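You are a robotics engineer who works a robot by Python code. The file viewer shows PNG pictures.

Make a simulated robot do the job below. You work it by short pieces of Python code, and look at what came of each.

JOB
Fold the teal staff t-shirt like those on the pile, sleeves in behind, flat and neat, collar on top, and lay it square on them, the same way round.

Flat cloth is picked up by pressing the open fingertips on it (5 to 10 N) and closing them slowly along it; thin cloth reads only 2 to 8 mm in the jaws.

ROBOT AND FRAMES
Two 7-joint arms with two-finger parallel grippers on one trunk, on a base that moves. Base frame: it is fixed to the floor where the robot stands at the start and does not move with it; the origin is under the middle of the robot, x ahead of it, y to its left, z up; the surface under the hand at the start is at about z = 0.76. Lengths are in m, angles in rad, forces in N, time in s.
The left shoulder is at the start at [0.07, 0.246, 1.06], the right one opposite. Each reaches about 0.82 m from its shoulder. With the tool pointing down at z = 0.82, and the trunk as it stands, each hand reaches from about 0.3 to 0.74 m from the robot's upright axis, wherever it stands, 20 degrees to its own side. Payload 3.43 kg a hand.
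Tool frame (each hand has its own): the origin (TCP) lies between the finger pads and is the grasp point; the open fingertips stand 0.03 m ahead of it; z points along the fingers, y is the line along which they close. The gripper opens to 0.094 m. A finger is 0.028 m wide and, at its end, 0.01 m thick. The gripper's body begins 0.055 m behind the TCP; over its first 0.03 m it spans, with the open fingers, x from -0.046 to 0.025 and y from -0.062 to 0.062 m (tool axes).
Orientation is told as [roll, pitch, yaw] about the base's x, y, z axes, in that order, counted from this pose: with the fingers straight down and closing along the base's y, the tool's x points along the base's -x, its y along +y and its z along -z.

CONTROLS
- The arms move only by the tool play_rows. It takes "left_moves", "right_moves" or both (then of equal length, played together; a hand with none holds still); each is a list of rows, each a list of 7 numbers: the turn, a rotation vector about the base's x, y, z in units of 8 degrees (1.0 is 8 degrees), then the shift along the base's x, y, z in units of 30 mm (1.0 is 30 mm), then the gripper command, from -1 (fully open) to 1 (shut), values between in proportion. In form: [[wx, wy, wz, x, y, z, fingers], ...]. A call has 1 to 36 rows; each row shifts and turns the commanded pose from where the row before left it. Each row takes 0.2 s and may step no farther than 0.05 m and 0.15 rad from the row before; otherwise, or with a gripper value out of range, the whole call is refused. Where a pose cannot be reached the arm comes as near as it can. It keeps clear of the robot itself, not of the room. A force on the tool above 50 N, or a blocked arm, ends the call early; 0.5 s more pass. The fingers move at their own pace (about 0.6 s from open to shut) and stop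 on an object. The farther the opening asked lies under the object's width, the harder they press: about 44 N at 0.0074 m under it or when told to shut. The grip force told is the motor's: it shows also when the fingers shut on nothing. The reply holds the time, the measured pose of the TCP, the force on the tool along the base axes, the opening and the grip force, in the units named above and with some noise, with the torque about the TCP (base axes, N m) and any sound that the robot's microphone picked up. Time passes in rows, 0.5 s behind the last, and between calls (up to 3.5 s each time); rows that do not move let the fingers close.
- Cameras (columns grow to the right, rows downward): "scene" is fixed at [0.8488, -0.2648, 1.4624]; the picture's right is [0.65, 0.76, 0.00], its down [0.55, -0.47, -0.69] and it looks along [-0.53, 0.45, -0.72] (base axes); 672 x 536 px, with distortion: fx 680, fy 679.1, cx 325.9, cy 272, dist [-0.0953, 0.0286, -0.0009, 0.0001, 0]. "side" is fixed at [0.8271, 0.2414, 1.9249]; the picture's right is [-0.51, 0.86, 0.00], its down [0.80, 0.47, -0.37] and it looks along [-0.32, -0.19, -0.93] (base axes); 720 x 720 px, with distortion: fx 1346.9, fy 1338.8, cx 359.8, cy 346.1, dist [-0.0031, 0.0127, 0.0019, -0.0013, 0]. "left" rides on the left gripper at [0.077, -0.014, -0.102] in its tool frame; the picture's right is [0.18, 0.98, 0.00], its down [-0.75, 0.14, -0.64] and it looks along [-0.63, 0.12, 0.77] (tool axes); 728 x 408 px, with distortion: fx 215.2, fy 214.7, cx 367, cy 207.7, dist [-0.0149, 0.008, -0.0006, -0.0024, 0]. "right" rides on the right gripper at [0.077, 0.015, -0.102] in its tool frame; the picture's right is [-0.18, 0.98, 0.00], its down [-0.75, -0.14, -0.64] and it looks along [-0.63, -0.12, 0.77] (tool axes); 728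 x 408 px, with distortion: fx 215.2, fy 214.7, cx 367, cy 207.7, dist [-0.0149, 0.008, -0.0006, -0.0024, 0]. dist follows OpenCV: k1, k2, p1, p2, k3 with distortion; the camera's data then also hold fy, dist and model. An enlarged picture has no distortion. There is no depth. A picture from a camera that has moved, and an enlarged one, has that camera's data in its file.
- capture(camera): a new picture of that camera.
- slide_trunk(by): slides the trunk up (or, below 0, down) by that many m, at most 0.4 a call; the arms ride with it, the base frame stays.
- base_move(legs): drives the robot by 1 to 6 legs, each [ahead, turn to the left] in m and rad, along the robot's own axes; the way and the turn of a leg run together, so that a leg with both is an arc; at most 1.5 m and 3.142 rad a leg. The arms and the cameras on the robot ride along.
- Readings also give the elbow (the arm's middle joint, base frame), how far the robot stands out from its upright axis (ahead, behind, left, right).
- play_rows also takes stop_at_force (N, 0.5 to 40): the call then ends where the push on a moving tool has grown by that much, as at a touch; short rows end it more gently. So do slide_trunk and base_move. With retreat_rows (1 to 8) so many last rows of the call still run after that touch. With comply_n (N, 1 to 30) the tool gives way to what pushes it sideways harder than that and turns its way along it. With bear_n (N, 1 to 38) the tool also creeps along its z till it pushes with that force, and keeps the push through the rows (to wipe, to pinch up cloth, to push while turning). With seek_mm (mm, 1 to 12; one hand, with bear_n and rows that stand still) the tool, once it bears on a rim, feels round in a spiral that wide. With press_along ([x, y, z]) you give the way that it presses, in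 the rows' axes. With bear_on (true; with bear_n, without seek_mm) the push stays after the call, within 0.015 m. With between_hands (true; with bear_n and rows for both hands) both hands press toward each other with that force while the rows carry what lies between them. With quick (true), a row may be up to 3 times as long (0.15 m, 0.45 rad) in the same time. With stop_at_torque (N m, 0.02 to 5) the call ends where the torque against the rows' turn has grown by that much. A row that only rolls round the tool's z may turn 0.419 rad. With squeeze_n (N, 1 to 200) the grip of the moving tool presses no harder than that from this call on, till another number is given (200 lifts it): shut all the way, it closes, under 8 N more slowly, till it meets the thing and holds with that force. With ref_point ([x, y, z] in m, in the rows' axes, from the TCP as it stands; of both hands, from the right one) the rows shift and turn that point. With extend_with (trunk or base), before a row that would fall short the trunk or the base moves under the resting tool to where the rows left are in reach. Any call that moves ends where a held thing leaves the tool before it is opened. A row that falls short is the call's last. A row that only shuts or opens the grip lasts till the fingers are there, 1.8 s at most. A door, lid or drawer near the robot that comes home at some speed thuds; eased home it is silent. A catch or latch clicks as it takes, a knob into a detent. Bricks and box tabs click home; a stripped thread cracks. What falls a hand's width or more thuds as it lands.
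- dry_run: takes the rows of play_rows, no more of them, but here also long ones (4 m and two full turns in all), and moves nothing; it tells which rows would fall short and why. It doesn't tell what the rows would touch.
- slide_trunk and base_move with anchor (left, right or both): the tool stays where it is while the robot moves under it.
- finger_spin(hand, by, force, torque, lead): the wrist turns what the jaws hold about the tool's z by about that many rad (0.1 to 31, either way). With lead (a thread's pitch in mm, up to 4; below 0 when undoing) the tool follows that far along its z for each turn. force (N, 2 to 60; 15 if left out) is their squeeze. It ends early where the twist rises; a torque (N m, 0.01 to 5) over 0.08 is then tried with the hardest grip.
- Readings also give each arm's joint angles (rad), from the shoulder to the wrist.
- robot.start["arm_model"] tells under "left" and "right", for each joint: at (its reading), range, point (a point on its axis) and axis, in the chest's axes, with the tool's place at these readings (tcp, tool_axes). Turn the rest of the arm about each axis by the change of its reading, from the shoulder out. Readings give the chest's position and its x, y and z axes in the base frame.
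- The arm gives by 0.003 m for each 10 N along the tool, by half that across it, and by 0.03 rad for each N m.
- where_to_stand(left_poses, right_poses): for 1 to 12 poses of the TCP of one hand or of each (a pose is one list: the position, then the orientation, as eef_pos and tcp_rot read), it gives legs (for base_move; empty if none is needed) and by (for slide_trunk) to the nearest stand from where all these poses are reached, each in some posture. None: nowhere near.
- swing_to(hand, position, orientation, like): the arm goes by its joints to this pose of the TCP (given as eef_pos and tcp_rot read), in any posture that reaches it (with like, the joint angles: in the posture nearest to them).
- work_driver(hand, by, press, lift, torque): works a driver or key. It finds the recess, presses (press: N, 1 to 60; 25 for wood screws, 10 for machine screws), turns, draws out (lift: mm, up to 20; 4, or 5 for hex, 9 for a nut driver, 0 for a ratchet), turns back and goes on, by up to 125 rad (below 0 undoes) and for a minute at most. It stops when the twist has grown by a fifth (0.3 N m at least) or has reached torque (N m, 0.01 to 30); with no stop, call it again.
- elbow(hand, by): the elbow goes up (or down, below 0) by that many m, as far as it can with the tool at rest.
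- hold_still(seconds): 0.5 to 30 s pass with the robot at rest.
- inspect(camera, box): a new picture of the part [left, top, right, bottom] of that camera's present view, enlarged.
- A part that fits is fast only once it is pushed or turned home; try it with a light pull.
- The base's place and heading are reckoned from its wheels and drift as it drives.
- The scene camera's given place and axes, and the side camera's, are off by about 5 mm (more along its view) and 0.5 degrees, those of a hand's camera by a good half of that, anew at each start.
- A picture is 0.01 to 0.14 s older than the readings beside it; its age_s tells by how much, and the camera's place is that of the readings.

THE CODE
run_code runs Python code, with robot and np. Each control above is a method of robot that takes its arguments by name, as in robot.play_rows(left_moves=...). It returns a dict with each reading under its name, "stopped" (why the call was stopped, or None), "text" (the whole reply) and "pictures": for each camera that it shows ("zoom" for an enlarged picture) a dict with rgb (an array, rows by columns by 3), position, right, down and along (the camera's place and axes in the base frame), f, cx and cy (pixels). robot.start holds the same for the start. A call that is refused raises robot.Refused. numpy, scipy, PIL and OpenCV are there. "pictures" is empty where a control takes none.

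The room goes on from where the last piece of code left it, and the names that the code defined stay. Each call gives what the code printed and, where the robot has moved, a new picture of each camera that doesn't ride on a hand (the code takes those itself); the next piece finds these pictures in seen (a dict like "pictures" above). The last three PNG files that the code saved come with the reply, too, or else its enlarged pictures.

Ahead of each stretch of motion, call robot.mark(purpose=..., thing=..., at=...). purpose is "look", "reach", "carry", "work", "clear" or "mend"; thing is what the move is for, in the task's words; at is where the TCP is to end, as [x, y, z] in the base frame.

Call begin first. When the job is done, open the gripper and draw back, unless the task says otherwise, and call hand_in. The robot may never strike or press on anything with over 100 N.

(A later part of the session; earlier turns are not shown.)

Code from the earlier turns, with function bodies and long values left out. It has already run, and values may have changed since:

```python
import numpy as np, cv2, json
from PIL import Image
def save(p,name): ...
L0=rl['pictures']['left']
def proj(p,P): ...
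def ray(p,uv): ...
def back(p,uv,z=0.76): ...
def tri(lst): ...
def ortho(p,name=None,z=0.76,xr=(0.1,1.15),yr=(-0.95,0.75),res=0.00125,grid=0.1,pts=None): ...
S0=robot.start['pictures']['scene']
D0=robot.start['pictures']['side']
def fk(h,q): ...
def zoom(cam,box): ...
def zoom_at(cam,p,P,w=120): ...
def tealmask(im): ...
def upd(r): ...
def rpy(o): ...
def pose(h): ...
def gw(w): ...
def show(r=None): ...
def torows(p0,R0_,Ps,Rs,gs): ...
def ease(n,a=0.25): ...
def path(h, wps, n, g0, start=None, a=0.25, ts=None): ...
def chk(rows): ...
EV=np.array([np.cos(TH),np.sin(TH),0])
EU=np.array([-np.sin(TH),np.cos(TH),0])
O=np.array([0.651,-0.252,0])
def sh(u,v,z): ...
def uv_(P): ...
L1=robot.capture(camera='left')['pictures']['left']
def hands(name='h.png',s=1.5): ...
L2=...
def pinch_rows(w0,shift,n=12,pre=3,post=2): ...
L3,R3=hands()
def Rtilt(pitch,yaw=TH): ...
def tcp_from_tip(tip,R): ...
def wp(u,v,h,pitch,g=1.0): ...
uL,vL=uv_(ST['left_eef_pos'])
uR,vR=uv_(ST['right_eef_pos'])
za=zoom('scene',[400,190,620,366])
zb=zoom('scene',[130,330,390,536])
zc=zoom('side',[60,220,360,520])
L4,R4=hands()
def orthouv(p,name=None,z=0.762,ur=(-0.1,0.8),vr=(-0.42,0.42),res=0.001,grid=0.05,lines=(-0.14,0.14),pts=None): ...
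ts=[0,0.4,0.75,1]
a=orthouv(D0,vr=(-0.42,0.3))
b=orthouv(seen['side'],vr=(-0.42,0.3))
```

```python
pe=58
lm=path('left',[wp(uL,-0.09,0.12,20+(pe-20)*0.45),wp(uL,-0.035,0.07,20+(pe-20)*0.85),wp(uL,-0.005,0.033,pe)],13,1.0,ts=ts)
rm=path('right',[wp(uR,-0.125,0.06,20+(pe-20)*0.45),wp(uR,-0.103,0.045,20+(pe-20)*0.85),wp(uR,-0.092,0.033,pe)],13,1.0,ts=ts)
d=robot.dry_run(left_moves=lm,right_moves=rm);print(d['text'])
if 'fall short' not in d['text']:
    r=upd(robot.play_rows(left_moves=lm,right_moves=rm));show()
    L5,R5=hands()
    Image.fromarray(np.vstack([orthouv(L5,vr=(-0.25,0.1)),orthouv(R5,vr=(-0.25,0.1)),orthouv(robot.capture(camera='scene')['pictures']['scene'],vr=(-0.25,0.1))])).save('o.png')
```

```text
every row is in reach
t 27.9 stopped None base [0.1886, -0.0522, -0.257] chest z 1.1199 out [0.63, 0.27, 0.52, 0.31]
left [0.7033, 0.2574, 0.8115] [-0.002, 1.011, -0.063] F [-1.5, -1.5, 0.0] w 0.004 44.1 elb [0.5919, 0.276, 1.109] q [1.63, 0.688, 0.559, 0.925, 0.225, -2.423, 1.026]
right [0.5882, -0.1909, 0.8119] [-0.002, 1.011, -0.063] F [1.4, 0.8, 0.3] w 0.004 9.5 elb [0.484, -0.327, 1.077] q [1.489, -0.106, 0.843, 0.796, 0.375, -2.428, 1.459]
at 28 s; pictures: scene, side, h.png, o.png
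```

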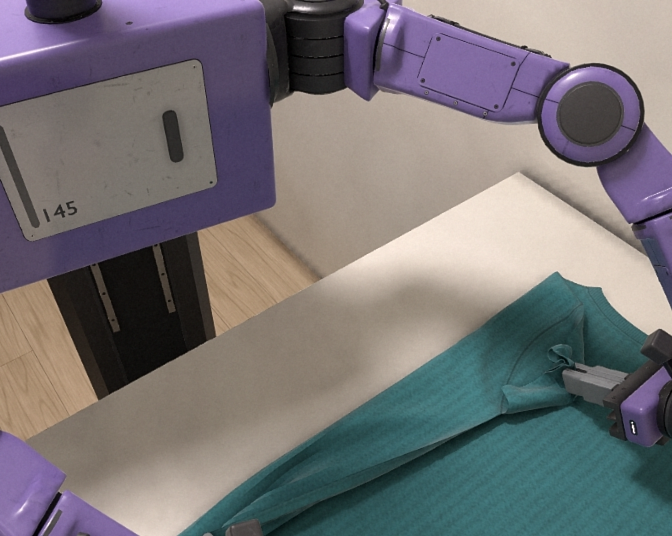

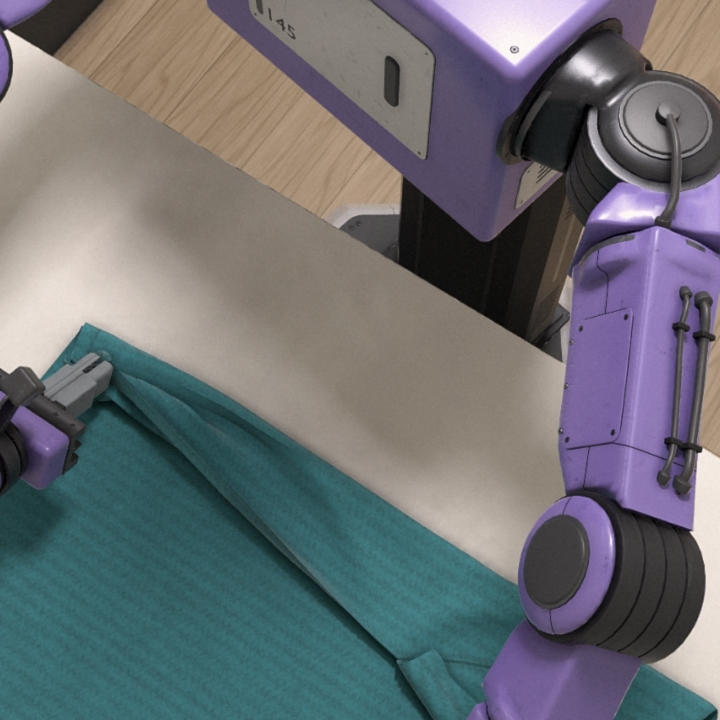

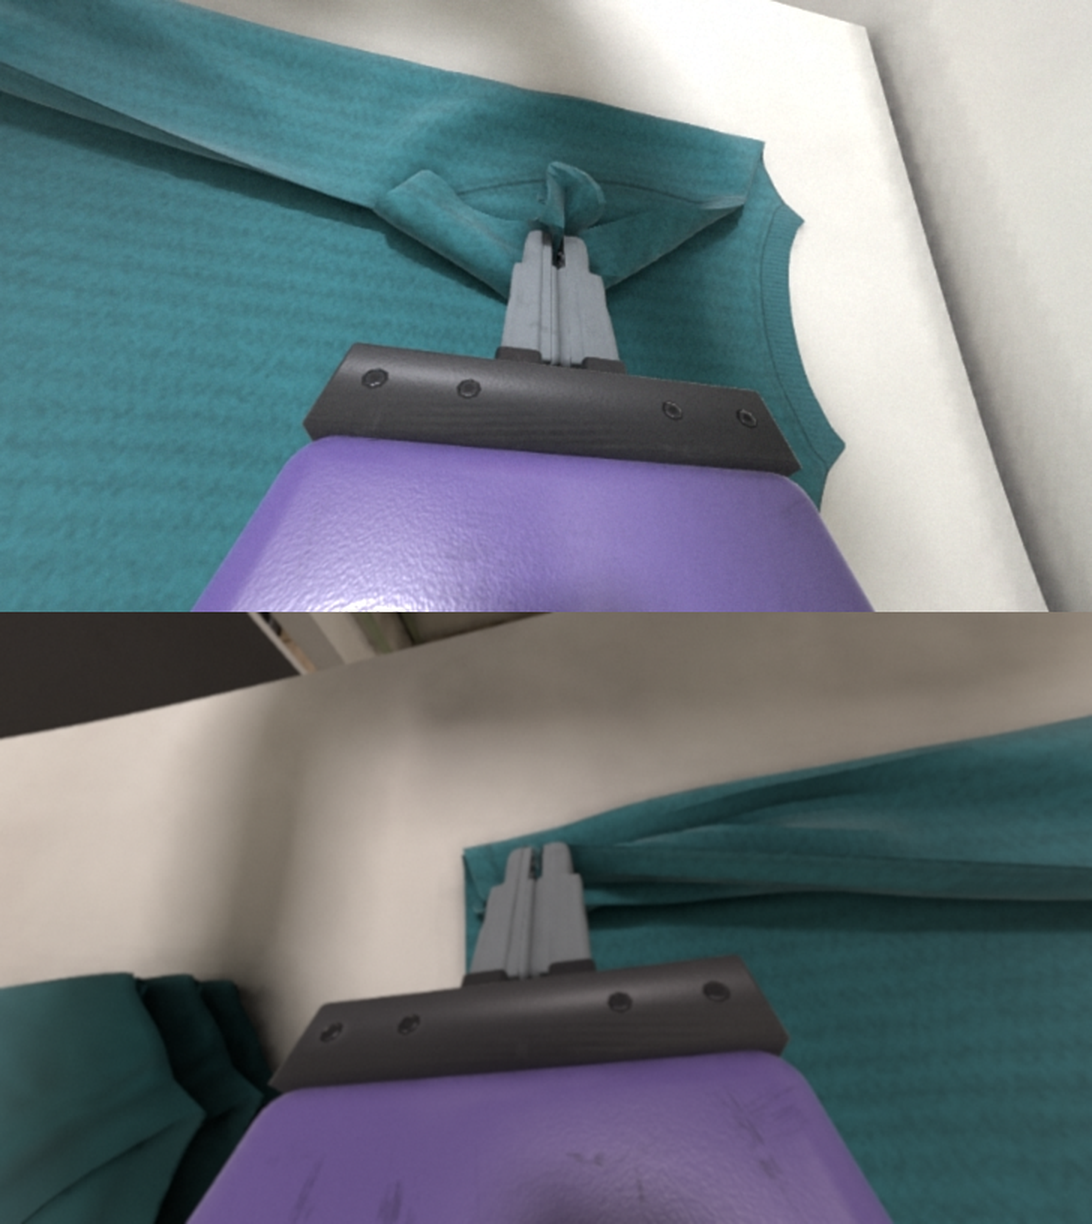

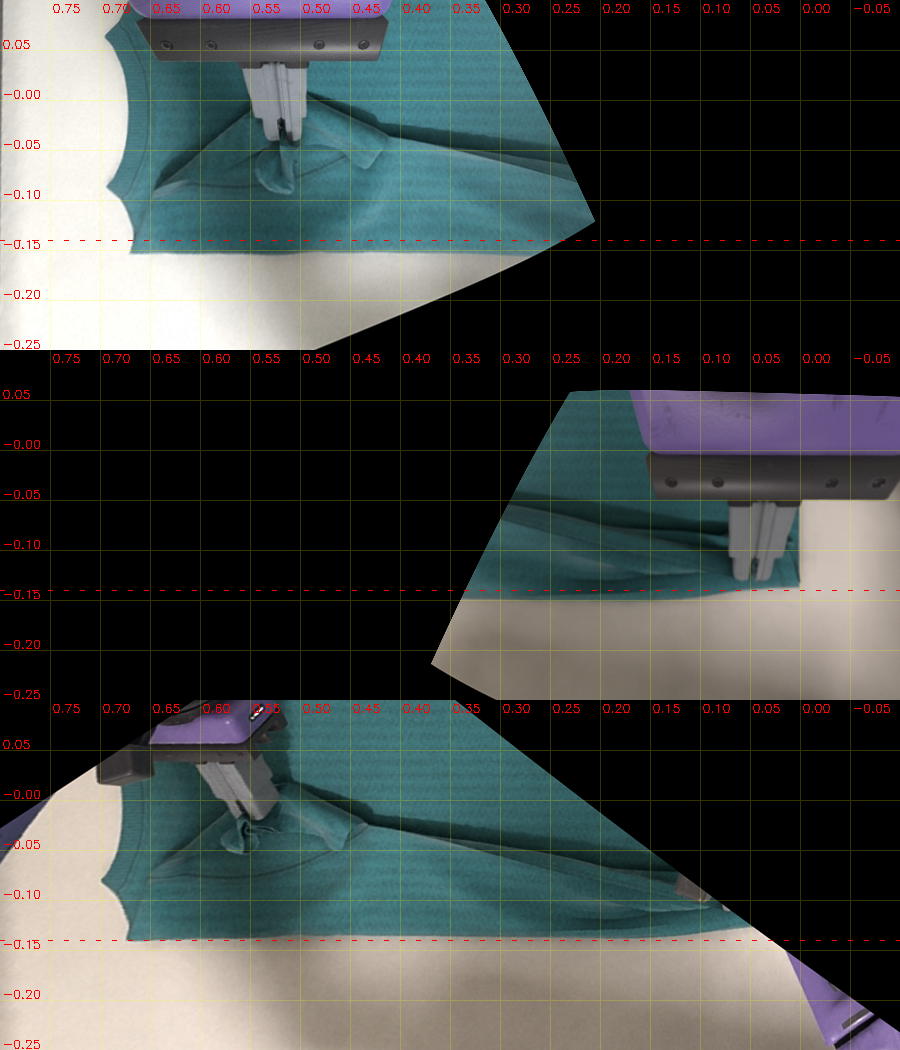

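```python
robot.mark(purpose='clear',thing='teal t-shirt, near side',at=[float(x) for x in wp(uL,0.07,0.13,30)[0]])
go=gw(0.06)
lo=[[0,0,0,0,0,0,gw(w)] for w in(0.02,0.04,0.06,0.06)]
lm=lo+path('left',[wp(uL,0.035,0.055,55,go),wp(uL,0.08,0.13,28,go)],9,go)
rm=lo+path('right',[wp(uR-0.005,-0.052,0.055,55,go),wp(uR-0.01,0.0,0.13,28,go)],9,go)
print(chk(lm),chk(rm));d=robot.dry_run(left_moves=lm,right_moves=rm);print(d['text'])
if 'fall short' not in d['text']:
    r=upd(robot.play_rows(left_moves=lm,right_moves=rm));show()
    L6,R6=hands()
    Image.fromarray(np.vstack([orthouv(L6,vr=(-0.2,0.15)),orthouv(R6,vr=(-0.2,0.15)),orthouv(robot.capture(camera='scene')['pictures']['scene'],vr=(-0.2,0.15))])).save('o.png')
```

```text
(np.float64(0.022), np.float64(0.105)) (np.float64(0.022), np.float64(0.103))
every row is in reach
t 31.8 stopped None base [0.1886, -0.0522, -0.257] chest z 1.1187 out [0.64, 0.27, 0.54, 0.32]
left [0.7773, 0.2528, 0.9189] [0.0, 0.489, -0.065] F [0.2, -0.4, -0.4] w 0.06 0.1 elb [0.556, 0.327, 1.189] q [2.049, 0.878, 0.651, 1.19, -0.23, -2.084, 0.962]
right [0.6677, -0.206, 0.9193] [0.005, 0.489, -0.059] F [0.8, 0.0, 0.3] w 0.06 0.1 elb [0.474, -0.364, 1.187] q [1.868, 0.031, 0.939, 1.065, -0.04, -1.983, 1.239]
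at 32 s; pictures: scene, side, h.png, o.png
```

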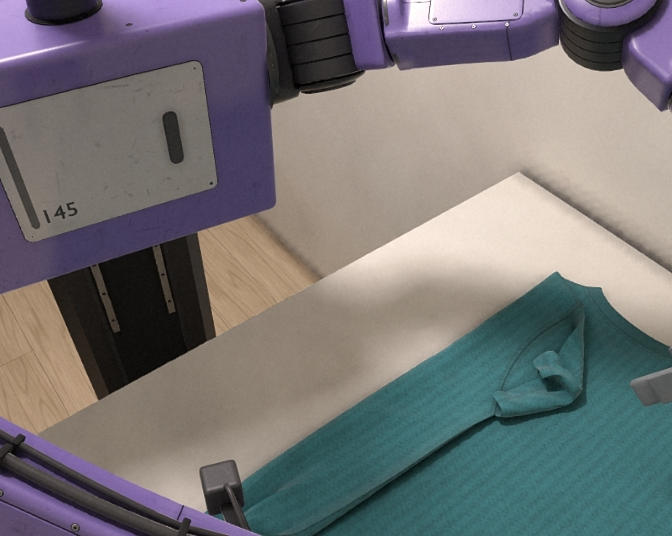

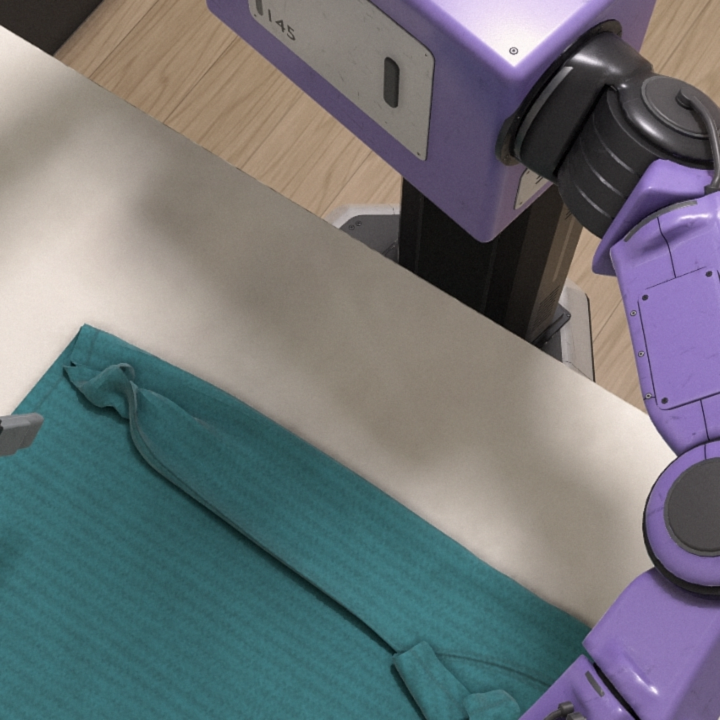

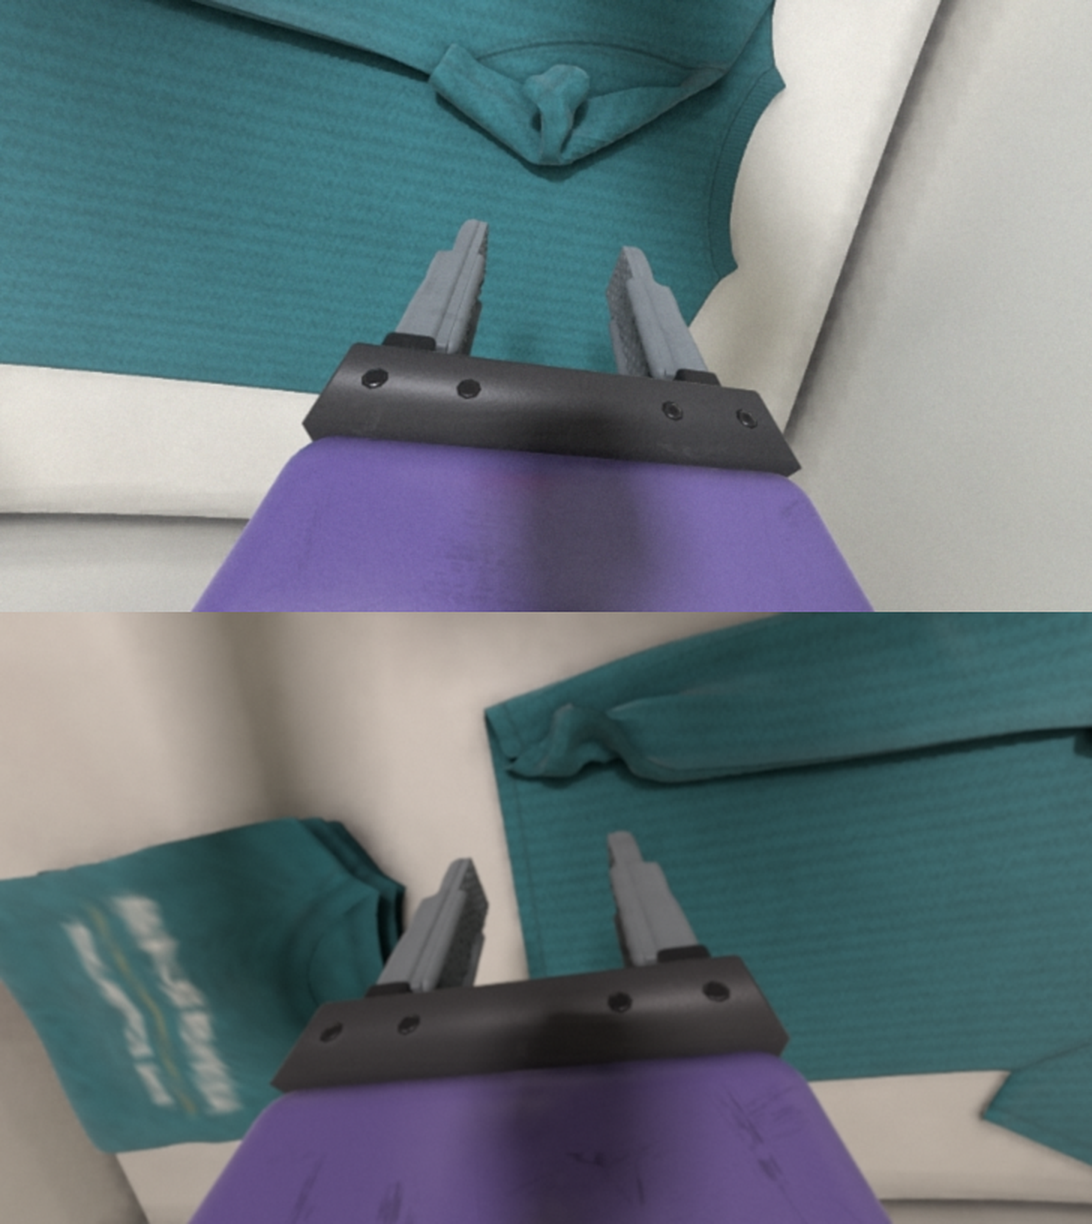

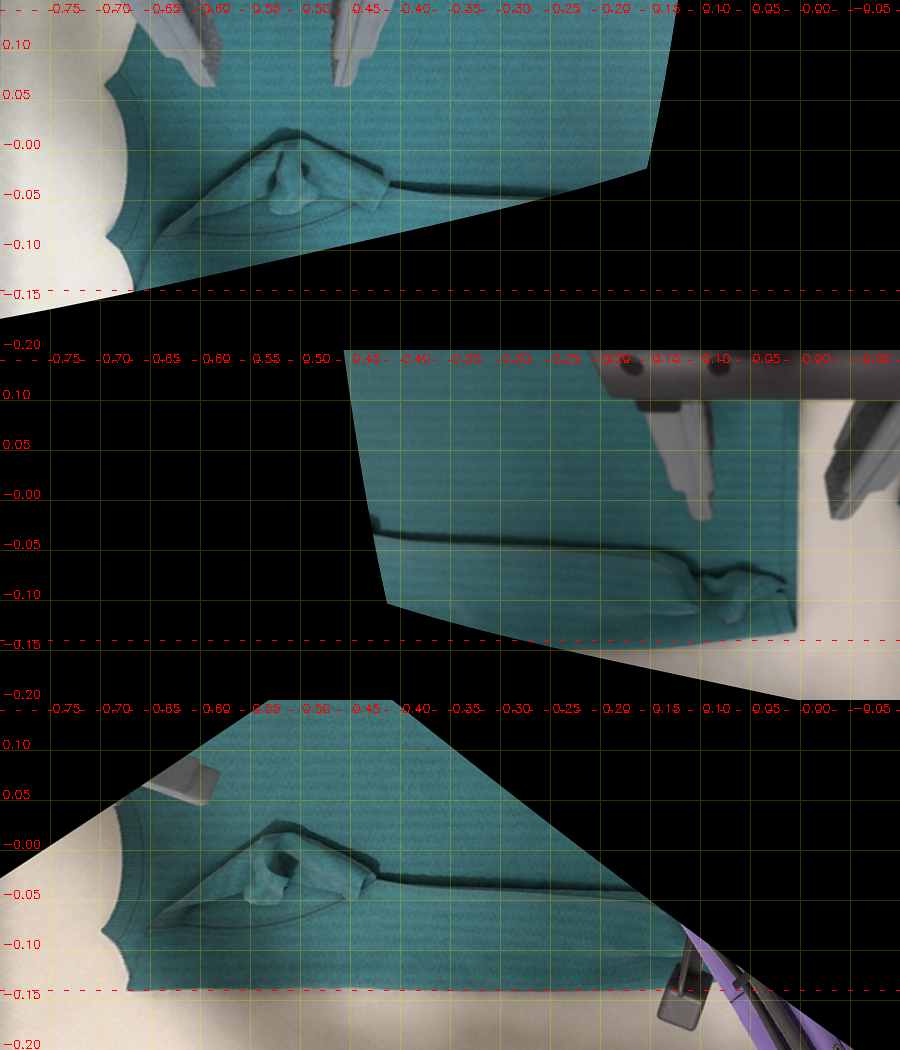

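```python
zA=zoom('scene',[470,290,620,440]);zB=zoom('side',[40,300,240,500]);zC=zoom('left',[260,0,520,146]);zD=zoom('right',[300,30,520,154])
save(zA,'a.png');save(zB,'b.png');Image.fromarray(np.vstack([zC['rgb'],zD['rgb']])).resize((1092,1227),Image.LANCZOS).save('c.png')
```

```text
at 32 s; pictures: a.png, b.png, c.png
```

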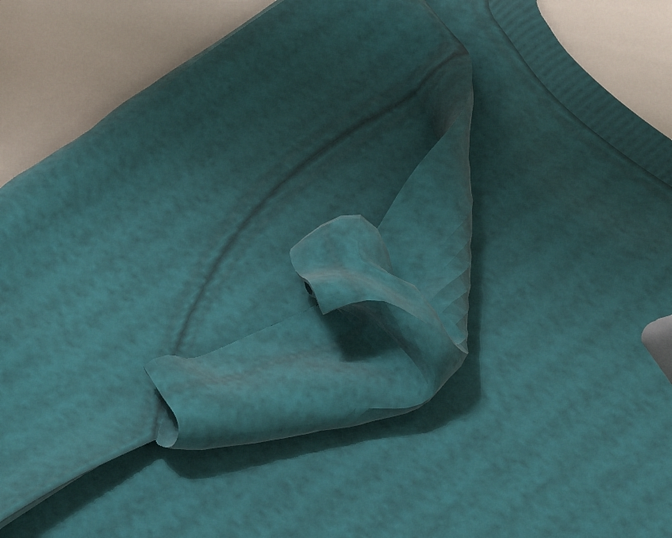

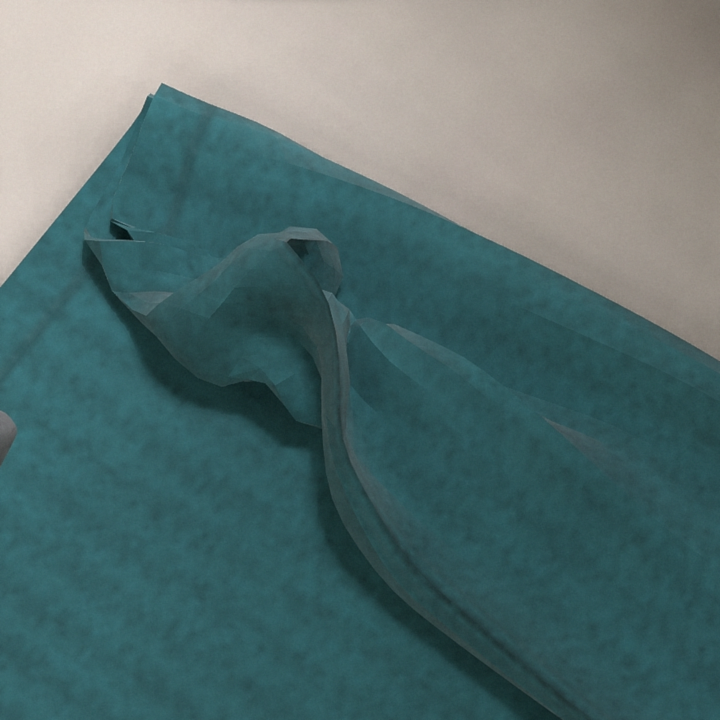

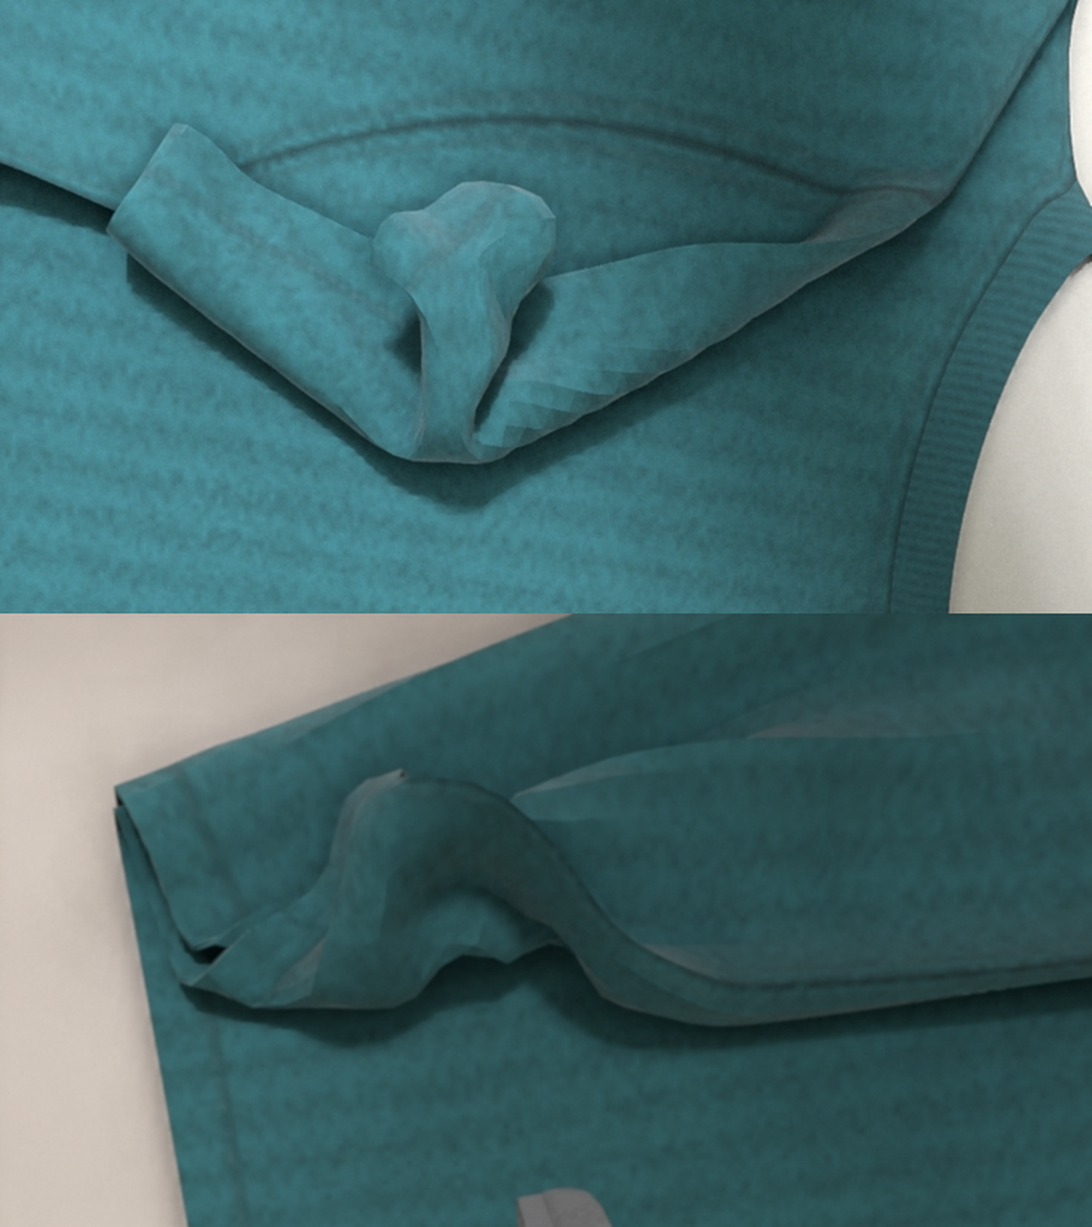

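```python
zE=zoom('side',[50,320,170,440])
im=zE['rgb'].astype(float);g=im[...,1:].mean(-1);g=np.clip((g-45)/(125-45),0,1)*255
Image.fromarray(g.astype(np.uint8)).resize((1080,1080),Image.LANCZOS).save('a.png')
zF=zoom('right',[325,55,447,124]);im=zF['rgb'].astype(float);g=im[...,1:].mean(-1);g=np.clip((g-25)/(100-25),0,1)*255
Image.fromarray(g.astype(np.uint8)).resize((1456,818),Image.LANCZOS).save('b.png')
def T(l):
    X,e=tri(l);return uv_(X),round(X[2],4),np.round(e,4)
print('sleeve low corner',T([(zA,(146,368)),(zC,(180/1.5,125/1.5))]))
print('V apex',T([(zA,(450,375)),(zC,(445/1.5,462/1.5))]))
print('tip lump',T([(zA,(345,216)),(zC,(520/1.5,187/1.5))]))
print('armpit',T([(zA,(157,440)),(zC,(110/1.5,212/1.5))]))
print('shoulder',T([(zA,(468,52)),(zC,(948/1.5,192/1.5))]))
print('hem fold corner',T([(zB,(162,84)),(zD,(116/1.5,(788-613)/1.5))]))
print('hem top',T([(zB,(290,235)),(zD,(402/1.5,(772-613)/1.5))]))
print('hem kink',T([(zB,(87,238)),(zD,(182/1.5,(980-613)/1.5))]))
print('hem kink2',T([(zB,(320,425)),(zD,(510/1.5,(962-613)/1.5))]))
```

```text
sleeve low corner ((0.4325, -0.0459), np.float64(0.782), array([0.0036, 0.0036]))
V apex ((0.5104, 0.0189), np.float64(0.7834), array([0.0033, 0.0033]))
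tip lump ((0.516, -0.0374), np.float64(0.8088), array([0.0031, 0.0031]))
armpit ((0.4165, -0.0252), np.float64(0.7781), array([0.0034, 0.0034]))
shoulder ((0.6237, -0.0644), np.float64(0.7963), array([0.0034, 0.0034]))
hem fold corner ((0.0126, -0.1208), np.float64(0.7709), array([0.0076, 0.0076]))
hem top ((0.0761, -0.1026), np.float64(0.7908), array([0.0067, 0.0067]))
hem kink ((0.0118, -0.0845), np.float64(0.7366), array([0.0078, 0.0078]))
hem kink2 ((0.098, -0.0749), np.float64(0.7383), array([0.0049, 0.0049]))
at 32 s; pictures: a.png, b.png
```

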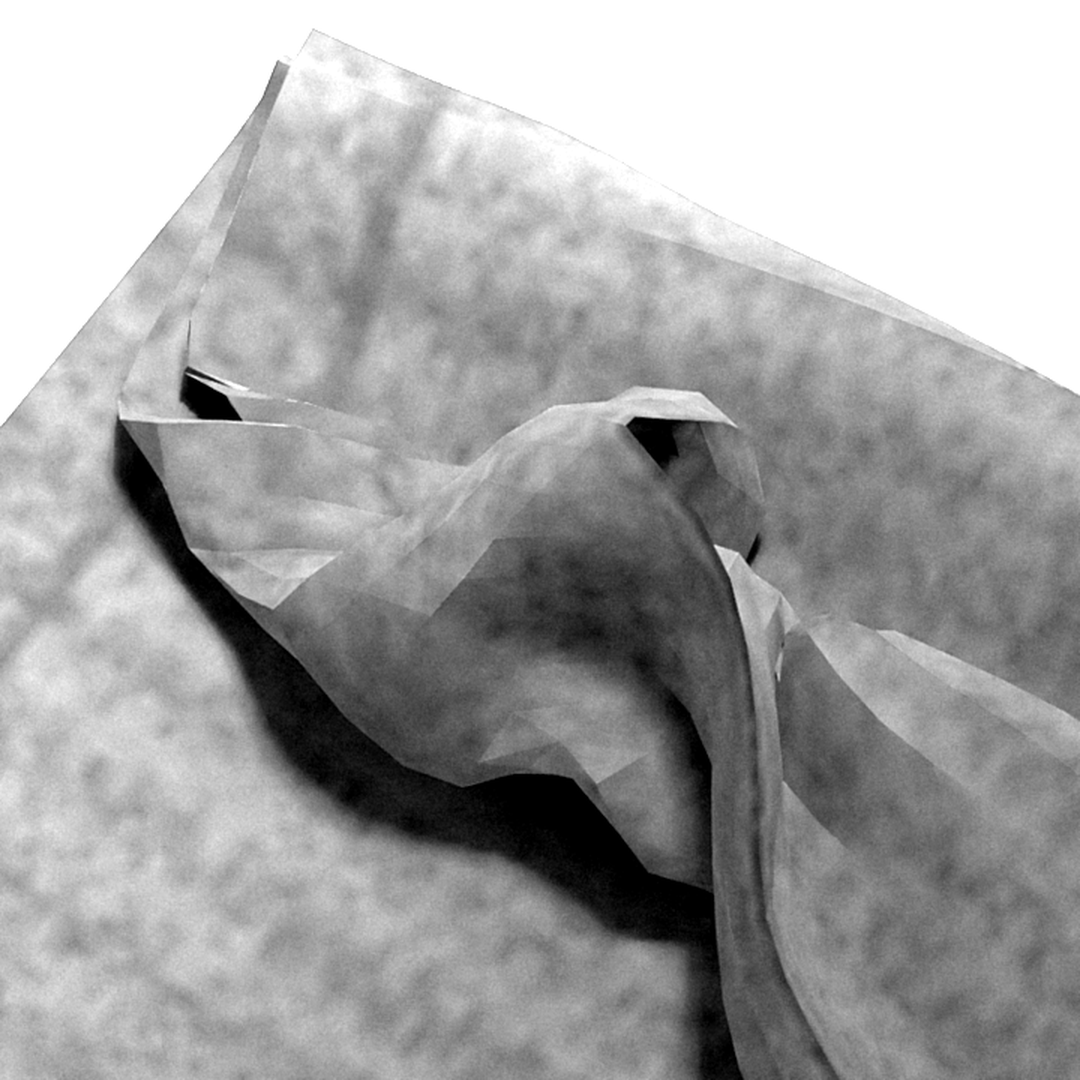

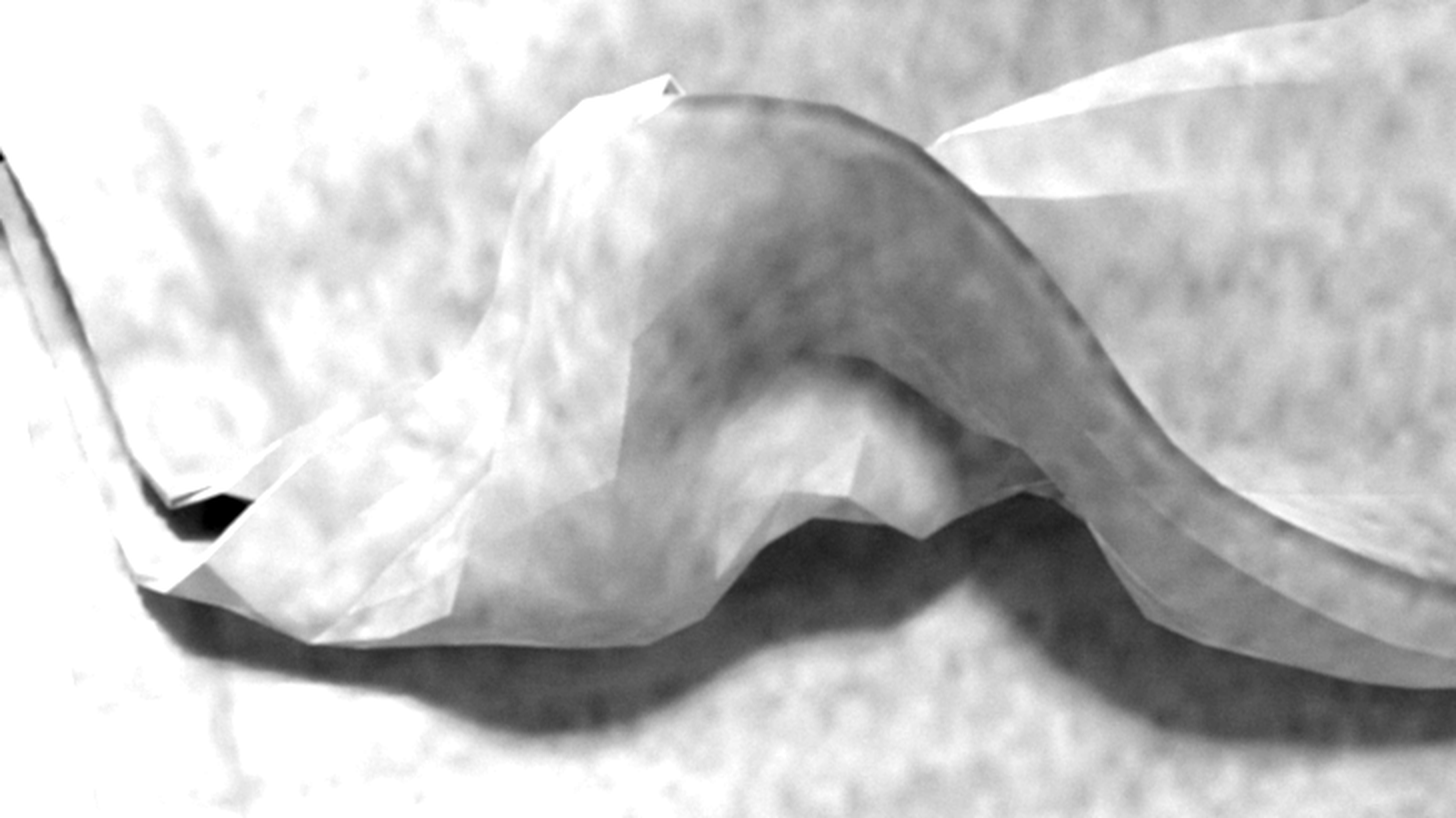

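```python
OFF={'scene':-0.005*EU-0.006*EV,'side':-0.011*EU-0.008*EV}
def fx(p,cam):
    q=dict(p);q['position']=np.array(p['position'])+OFF[cam];return q
zA_,zB_=fx(zA,'scene'),fx(zB,'side');zE_=fx(zE,'side')
print('sleeve low corner',T([(zA_,(146,368)),(zC,(180/1.5,125/1.5))]))
print('V apex',T([(zA_,(450,375)),(zC,(445/1.5,462/1.5))]))
print('hood a',T([(zA_,(345,216)),(zC,(530/1.5,195/1.5))]))
print('hood b',T([(zA_,(292,255)),(zC,(460/1.5,183/1.5))]))
print('hood c',T([(zA_,(320,310)),(zC,(378/1.5,235/1.5))]))
print('armpit',T([(zA_,(157,440)),(zC,(110/1.5,212/1.5))]))
print('hem fold corner',T([(zE_,(313/1.5,30/1.5)),(zD,(116/1.5,(788-613)/1.5))]))
print('hem top',T([(zE_,(628/1.5,418/1.5)),(zF,(680/2,97/2))]))
print('hem kink',T([(zE_,(188/1.5,372/1.5)),(zF,(172/2,503/2))]))
print('hem kink2',T([(zE_,(598/1.5,783/1.5)),(zF,(922/2,538/2))]))
print('hem kink3',T([(zE_,(272/1.5,607/1.5)),(zF,(313/2,643/2))]))
a=orthouv(zC,z=0.792,ur=(0.40,0.66),vr=(-0.12,0.06),res=0.0004,grid=0.02);b=orthouv(zA_,z=0.792,ur=(0.40,0.66),vr=(-0.12,0.06),res=0.0004,grid=0.02)
c=orthouv(zD,z=0.78,ur=(-0.06,0.2),vr=(-0.18,0.0),res=0.0004,grid=0.02);d=orthouv(zB_,z=0.78,ur=(-0.06,0.2),vr=(-0.18,0.0),res=0.0004,grid=0.02)
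Image.fromarray(np.vstack([np.hstack([a[:450,:650],c[:450,:650]]),np.hstack([b[:450,:650],d[:450,:650]])])).save('o.png')
```

```text
sleeve low corner ((0.4309, -0.0518), np.float64(0.7752), array([0.0012, 0.0012]))
V apex ((0.5107, 0.014), np.float64(0.7759), array([0.0003, 0.0003]))
hood a ((0.5204, -0.0456), np.float64(0.7952), array([0.0006, 0.0006]))
hood b ((0.5032, -0.051), np.float64(0.7811), array([0.0009, 0.0009]))
hood c ((0.4846, -0.0277), np.float64(0.7933), array([0.003, 0.003]))
armpit ((0.4145, -0.0304), np.float64(0.7719), array([0.0008, 0.0008]))
hem fold corner ((0.0098, -0.1224), np.float64(0.7787), array([0.0015, 0.0015]))
hem top ((0.074, -0.1009), np.float64(0.8062), array([0.001, 0.001]))
hem kink ((0.0197, -0.0877), np.float64(0.7705), array([0.0018, 0.0018]))
hem kink2 ((0.0908, -0.069), np.float64(0.7914), array([0.0016, 0.0016]))
hem kink3 ((0.0269, -0.081), np.float64(0.7292), array([0.0028, 0.0028]))
at 32 s; pictures: o.png
```

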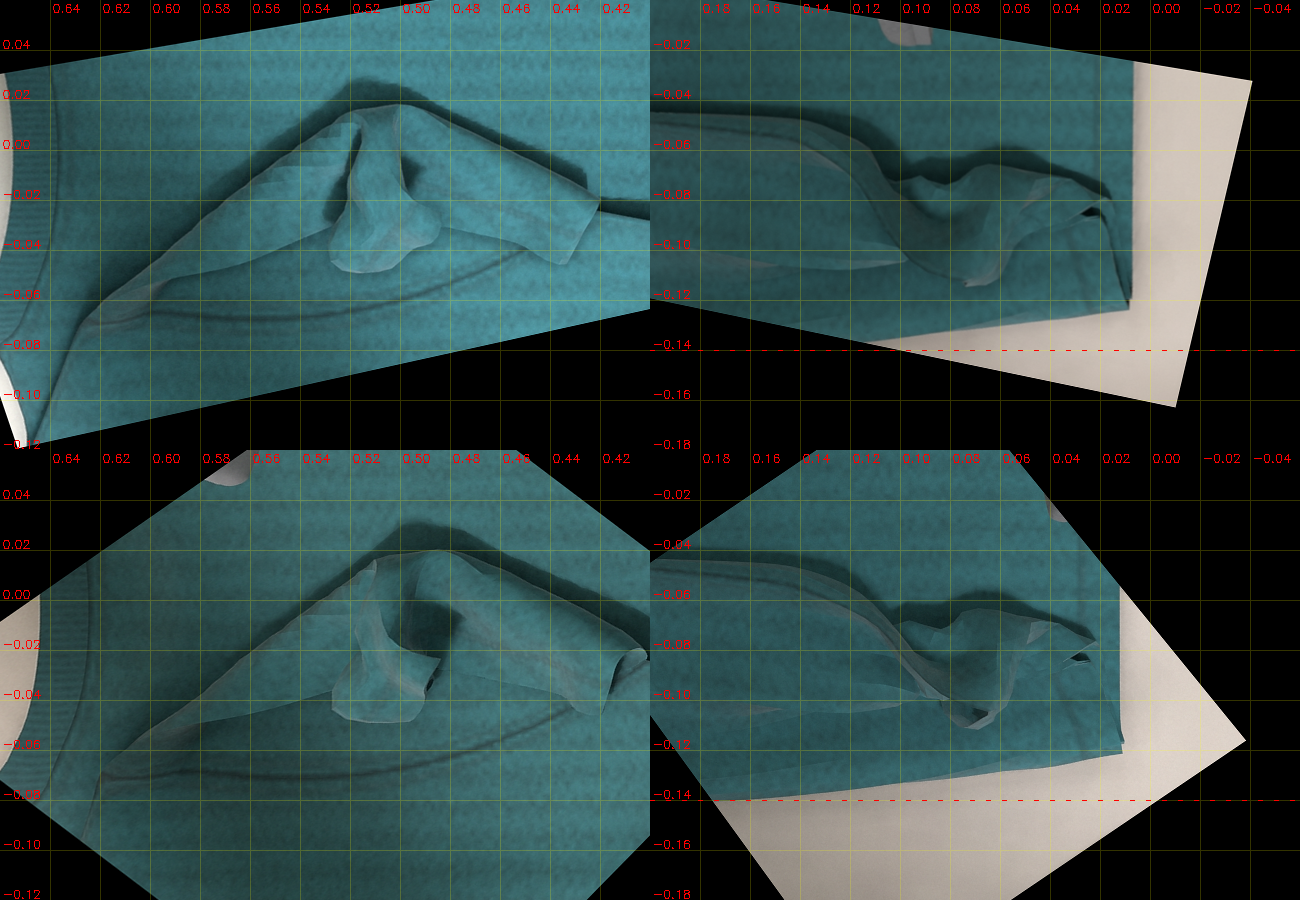

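```python
robot.mark(purpose='mend',thing='teal t-shirt: rolled-back near sleeve end and hem corner',at=[float(x) for x in wp(0.507,-0.038,0.021,-20)[0]])
ts=[0,0.72,1]
lm=path('left',[wp(0.507,-0.047,0.065,-17,go),wp(0.507,-0.038,0.021,-20,go)],12,go,ts=ts)
rm=path('right',[wp(0.10,-0.135,0.055,0,1.0),wp(0.102,-0.137,0.012,-5,1.0)],12,go,ts=ts)
print(chk(lm),chk(rm));d=robot.dry_run(left_moves=lm,right_moves=rm);print(d['text'])
if 'fall short' not in d['text']:
    r=upd(robot.play_rows(left_moves=lm,right_moves=rm));show()
    L7,R7=hands()
    zA=zoom('scene',[470,290,620,440]);zB=zoom('side',[20,280,260,520]);Image.fromarray(np.hstack([zA['rgb'][:538],cv2.resize(zB['rgb'],(538,538))])).save('z.png')
```

```text
(np.float64(0.033), np.float64(0.121)) (np.float64(0.034), np.float64(0.075))
every row is in reach
t 34.7 stopped None base [0.1886, -0.0522, -0.257] chest z 1.1191 out [0.4, 0.27, 0.55, 0.31]
left [0.6347, 0.2571, 0.8115] [0.005, -0.344, -0.063] F [0.2, 0.2, 0.3] w 0.06 0.1 elb [0.273, 0.414, 0.969] q [2.377, 2.311, 0.531, 2.363, -1.855, -1.658, 0.991]
right [0.5181, -0.1425, 0.8042] [0.004, -0.084, -0.063] F [-0.1, -0.5, 0.3] w 0.0 34.4 elb [0.453, -0.355, 1.248] q [2.105, 0.01, 0.787, 2.08, -1.26, -0.794, 1.85]
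at 35 s; pictures: scene, side, h.png, z.png
```

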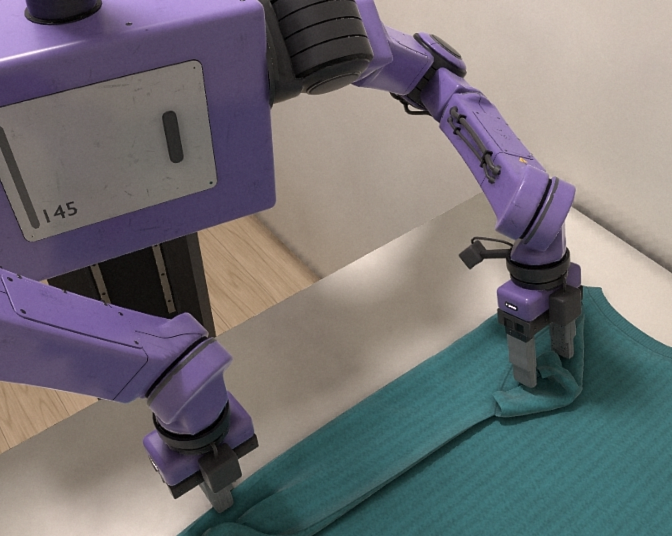

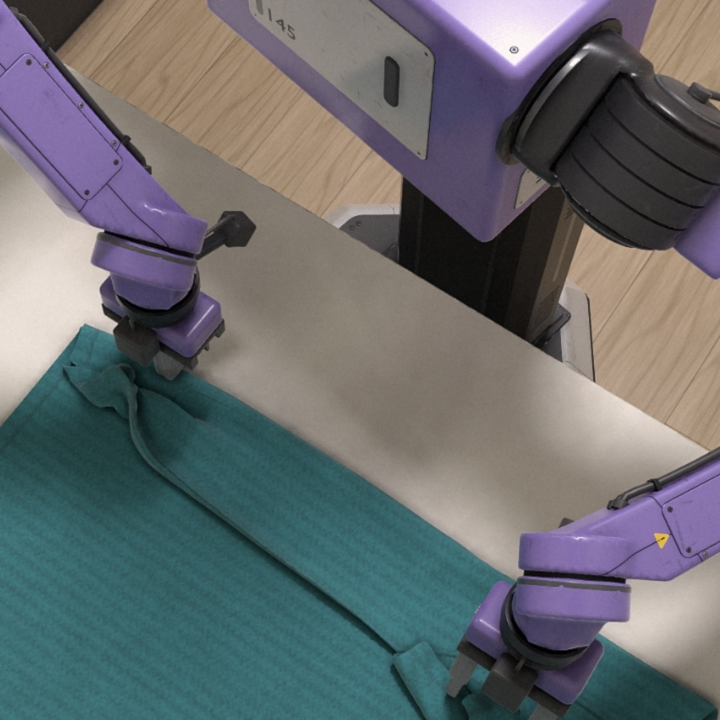

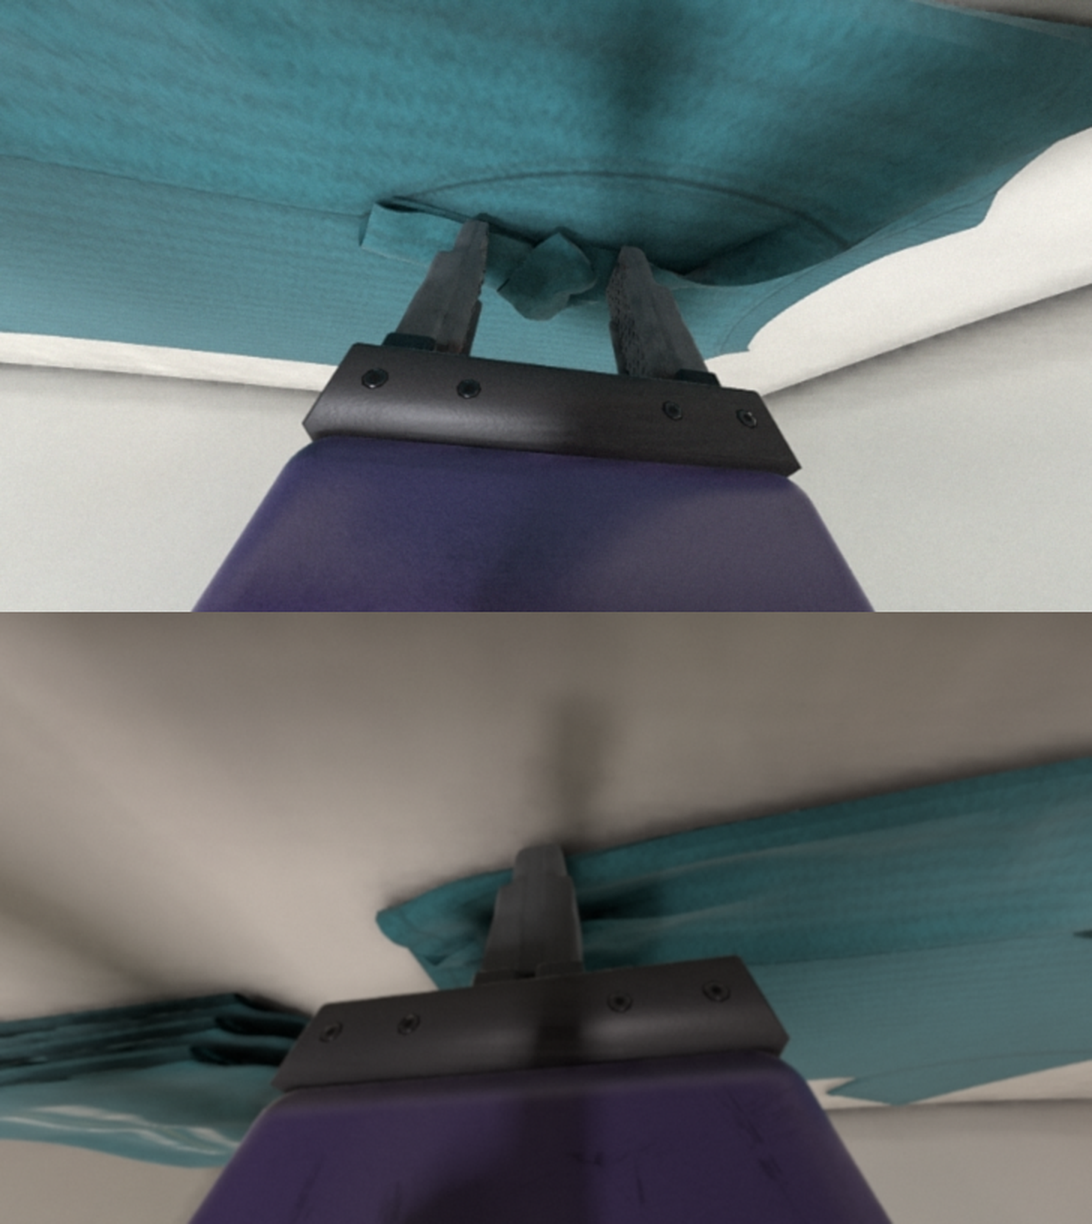

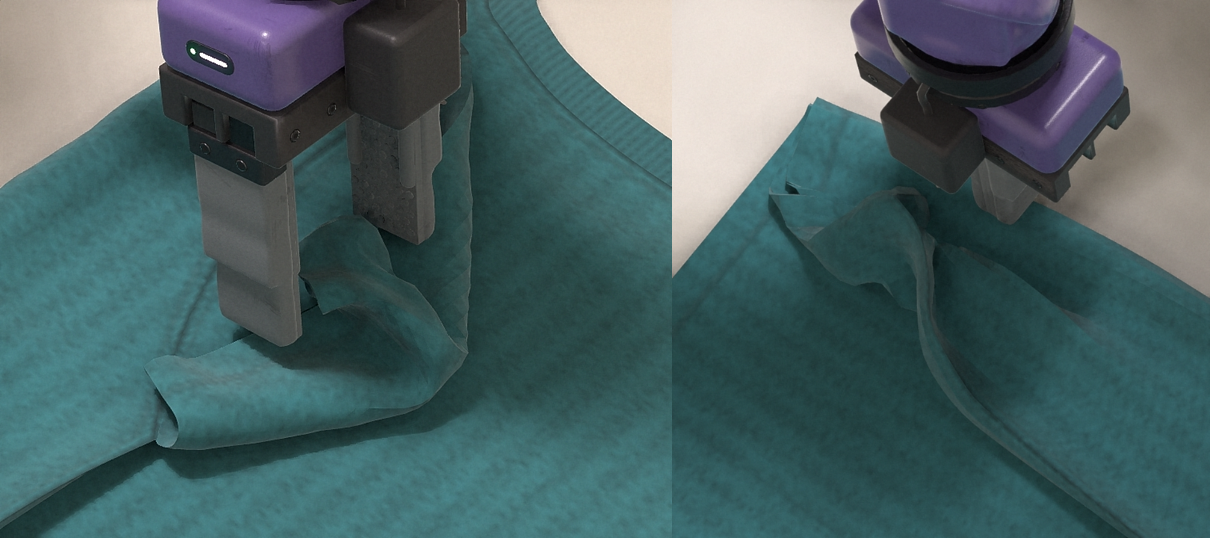

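```python
lc=[[0,0,0,0,0,0,gw(w)] for w in(0.045,0.03,0.015,0.0,0.0,0.0)];rc=[[0,0,0,0,0,0,1.0]]*6
ts=[0,0.3,0.65,1]
lm=lc+path('left',[wp(0.508,-0.015,0.045,0),wp(0.511,0.025,0.047,28),wp(0.513,0.052,0.028,52)],14,1.0,ts=ts)
rm=rc+path('right',[wp(0.07,-0.108,0.013,0),wp(0.035,-0.072,0.013,12),wp(0.0,-0.03,0.012,25)],14,1.0,ts=ts)
print(chk(lm),chk(rm));d=robot.dry_run(left_moves=lm,right_moves=rm);print(d['text'])
if 'fall short' not in d['text']:
    r=upd(robot.play_rows(left_moves=lm,right_moves=rm));show()
    L7,R7=hands()
    zA=zoom('scene',[470,270,672,470]);zB=zoom('side',[0,280,260,540]);Image.fromarray(np.hstack([zA['rgb'][:536],cv2.resize(zB['rgb'],(536,536))])).save('z.png')
```

```text
(np.float64(0.016), np.float64(0.132)) (np.float64(0.016), np.float64(0.061))
every row is in reach
t 45.2 stopped None base [0.1886, -0.0522, -0.257] chest z 1.1192 out [0.67, 0.27, 0.53, 0.35]
left [0.7584, 0.2548, 0.809] [0.003, 0.902, -0.061] F [-1.1, -0.2, 0.6] w 0.0056 7.2 elb [0.603, 0.225, 1.067] q [1.471, 0.494, 0.487, 0.471, 0.464, -2.573, 0.967]
right [0.6332, -0.2504, 0.8014] [-0.002, 0.431, -0.061] F [0.5, -0.1, -0.1] w 0.0 33.9 elb [0.469, -0.406, 1.15] q [1.745, 0.168, 0.841, 1.274, -0.386, -1.581, 1.061]
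at 45 s; pictures: scene, side, h.png, z.png
```

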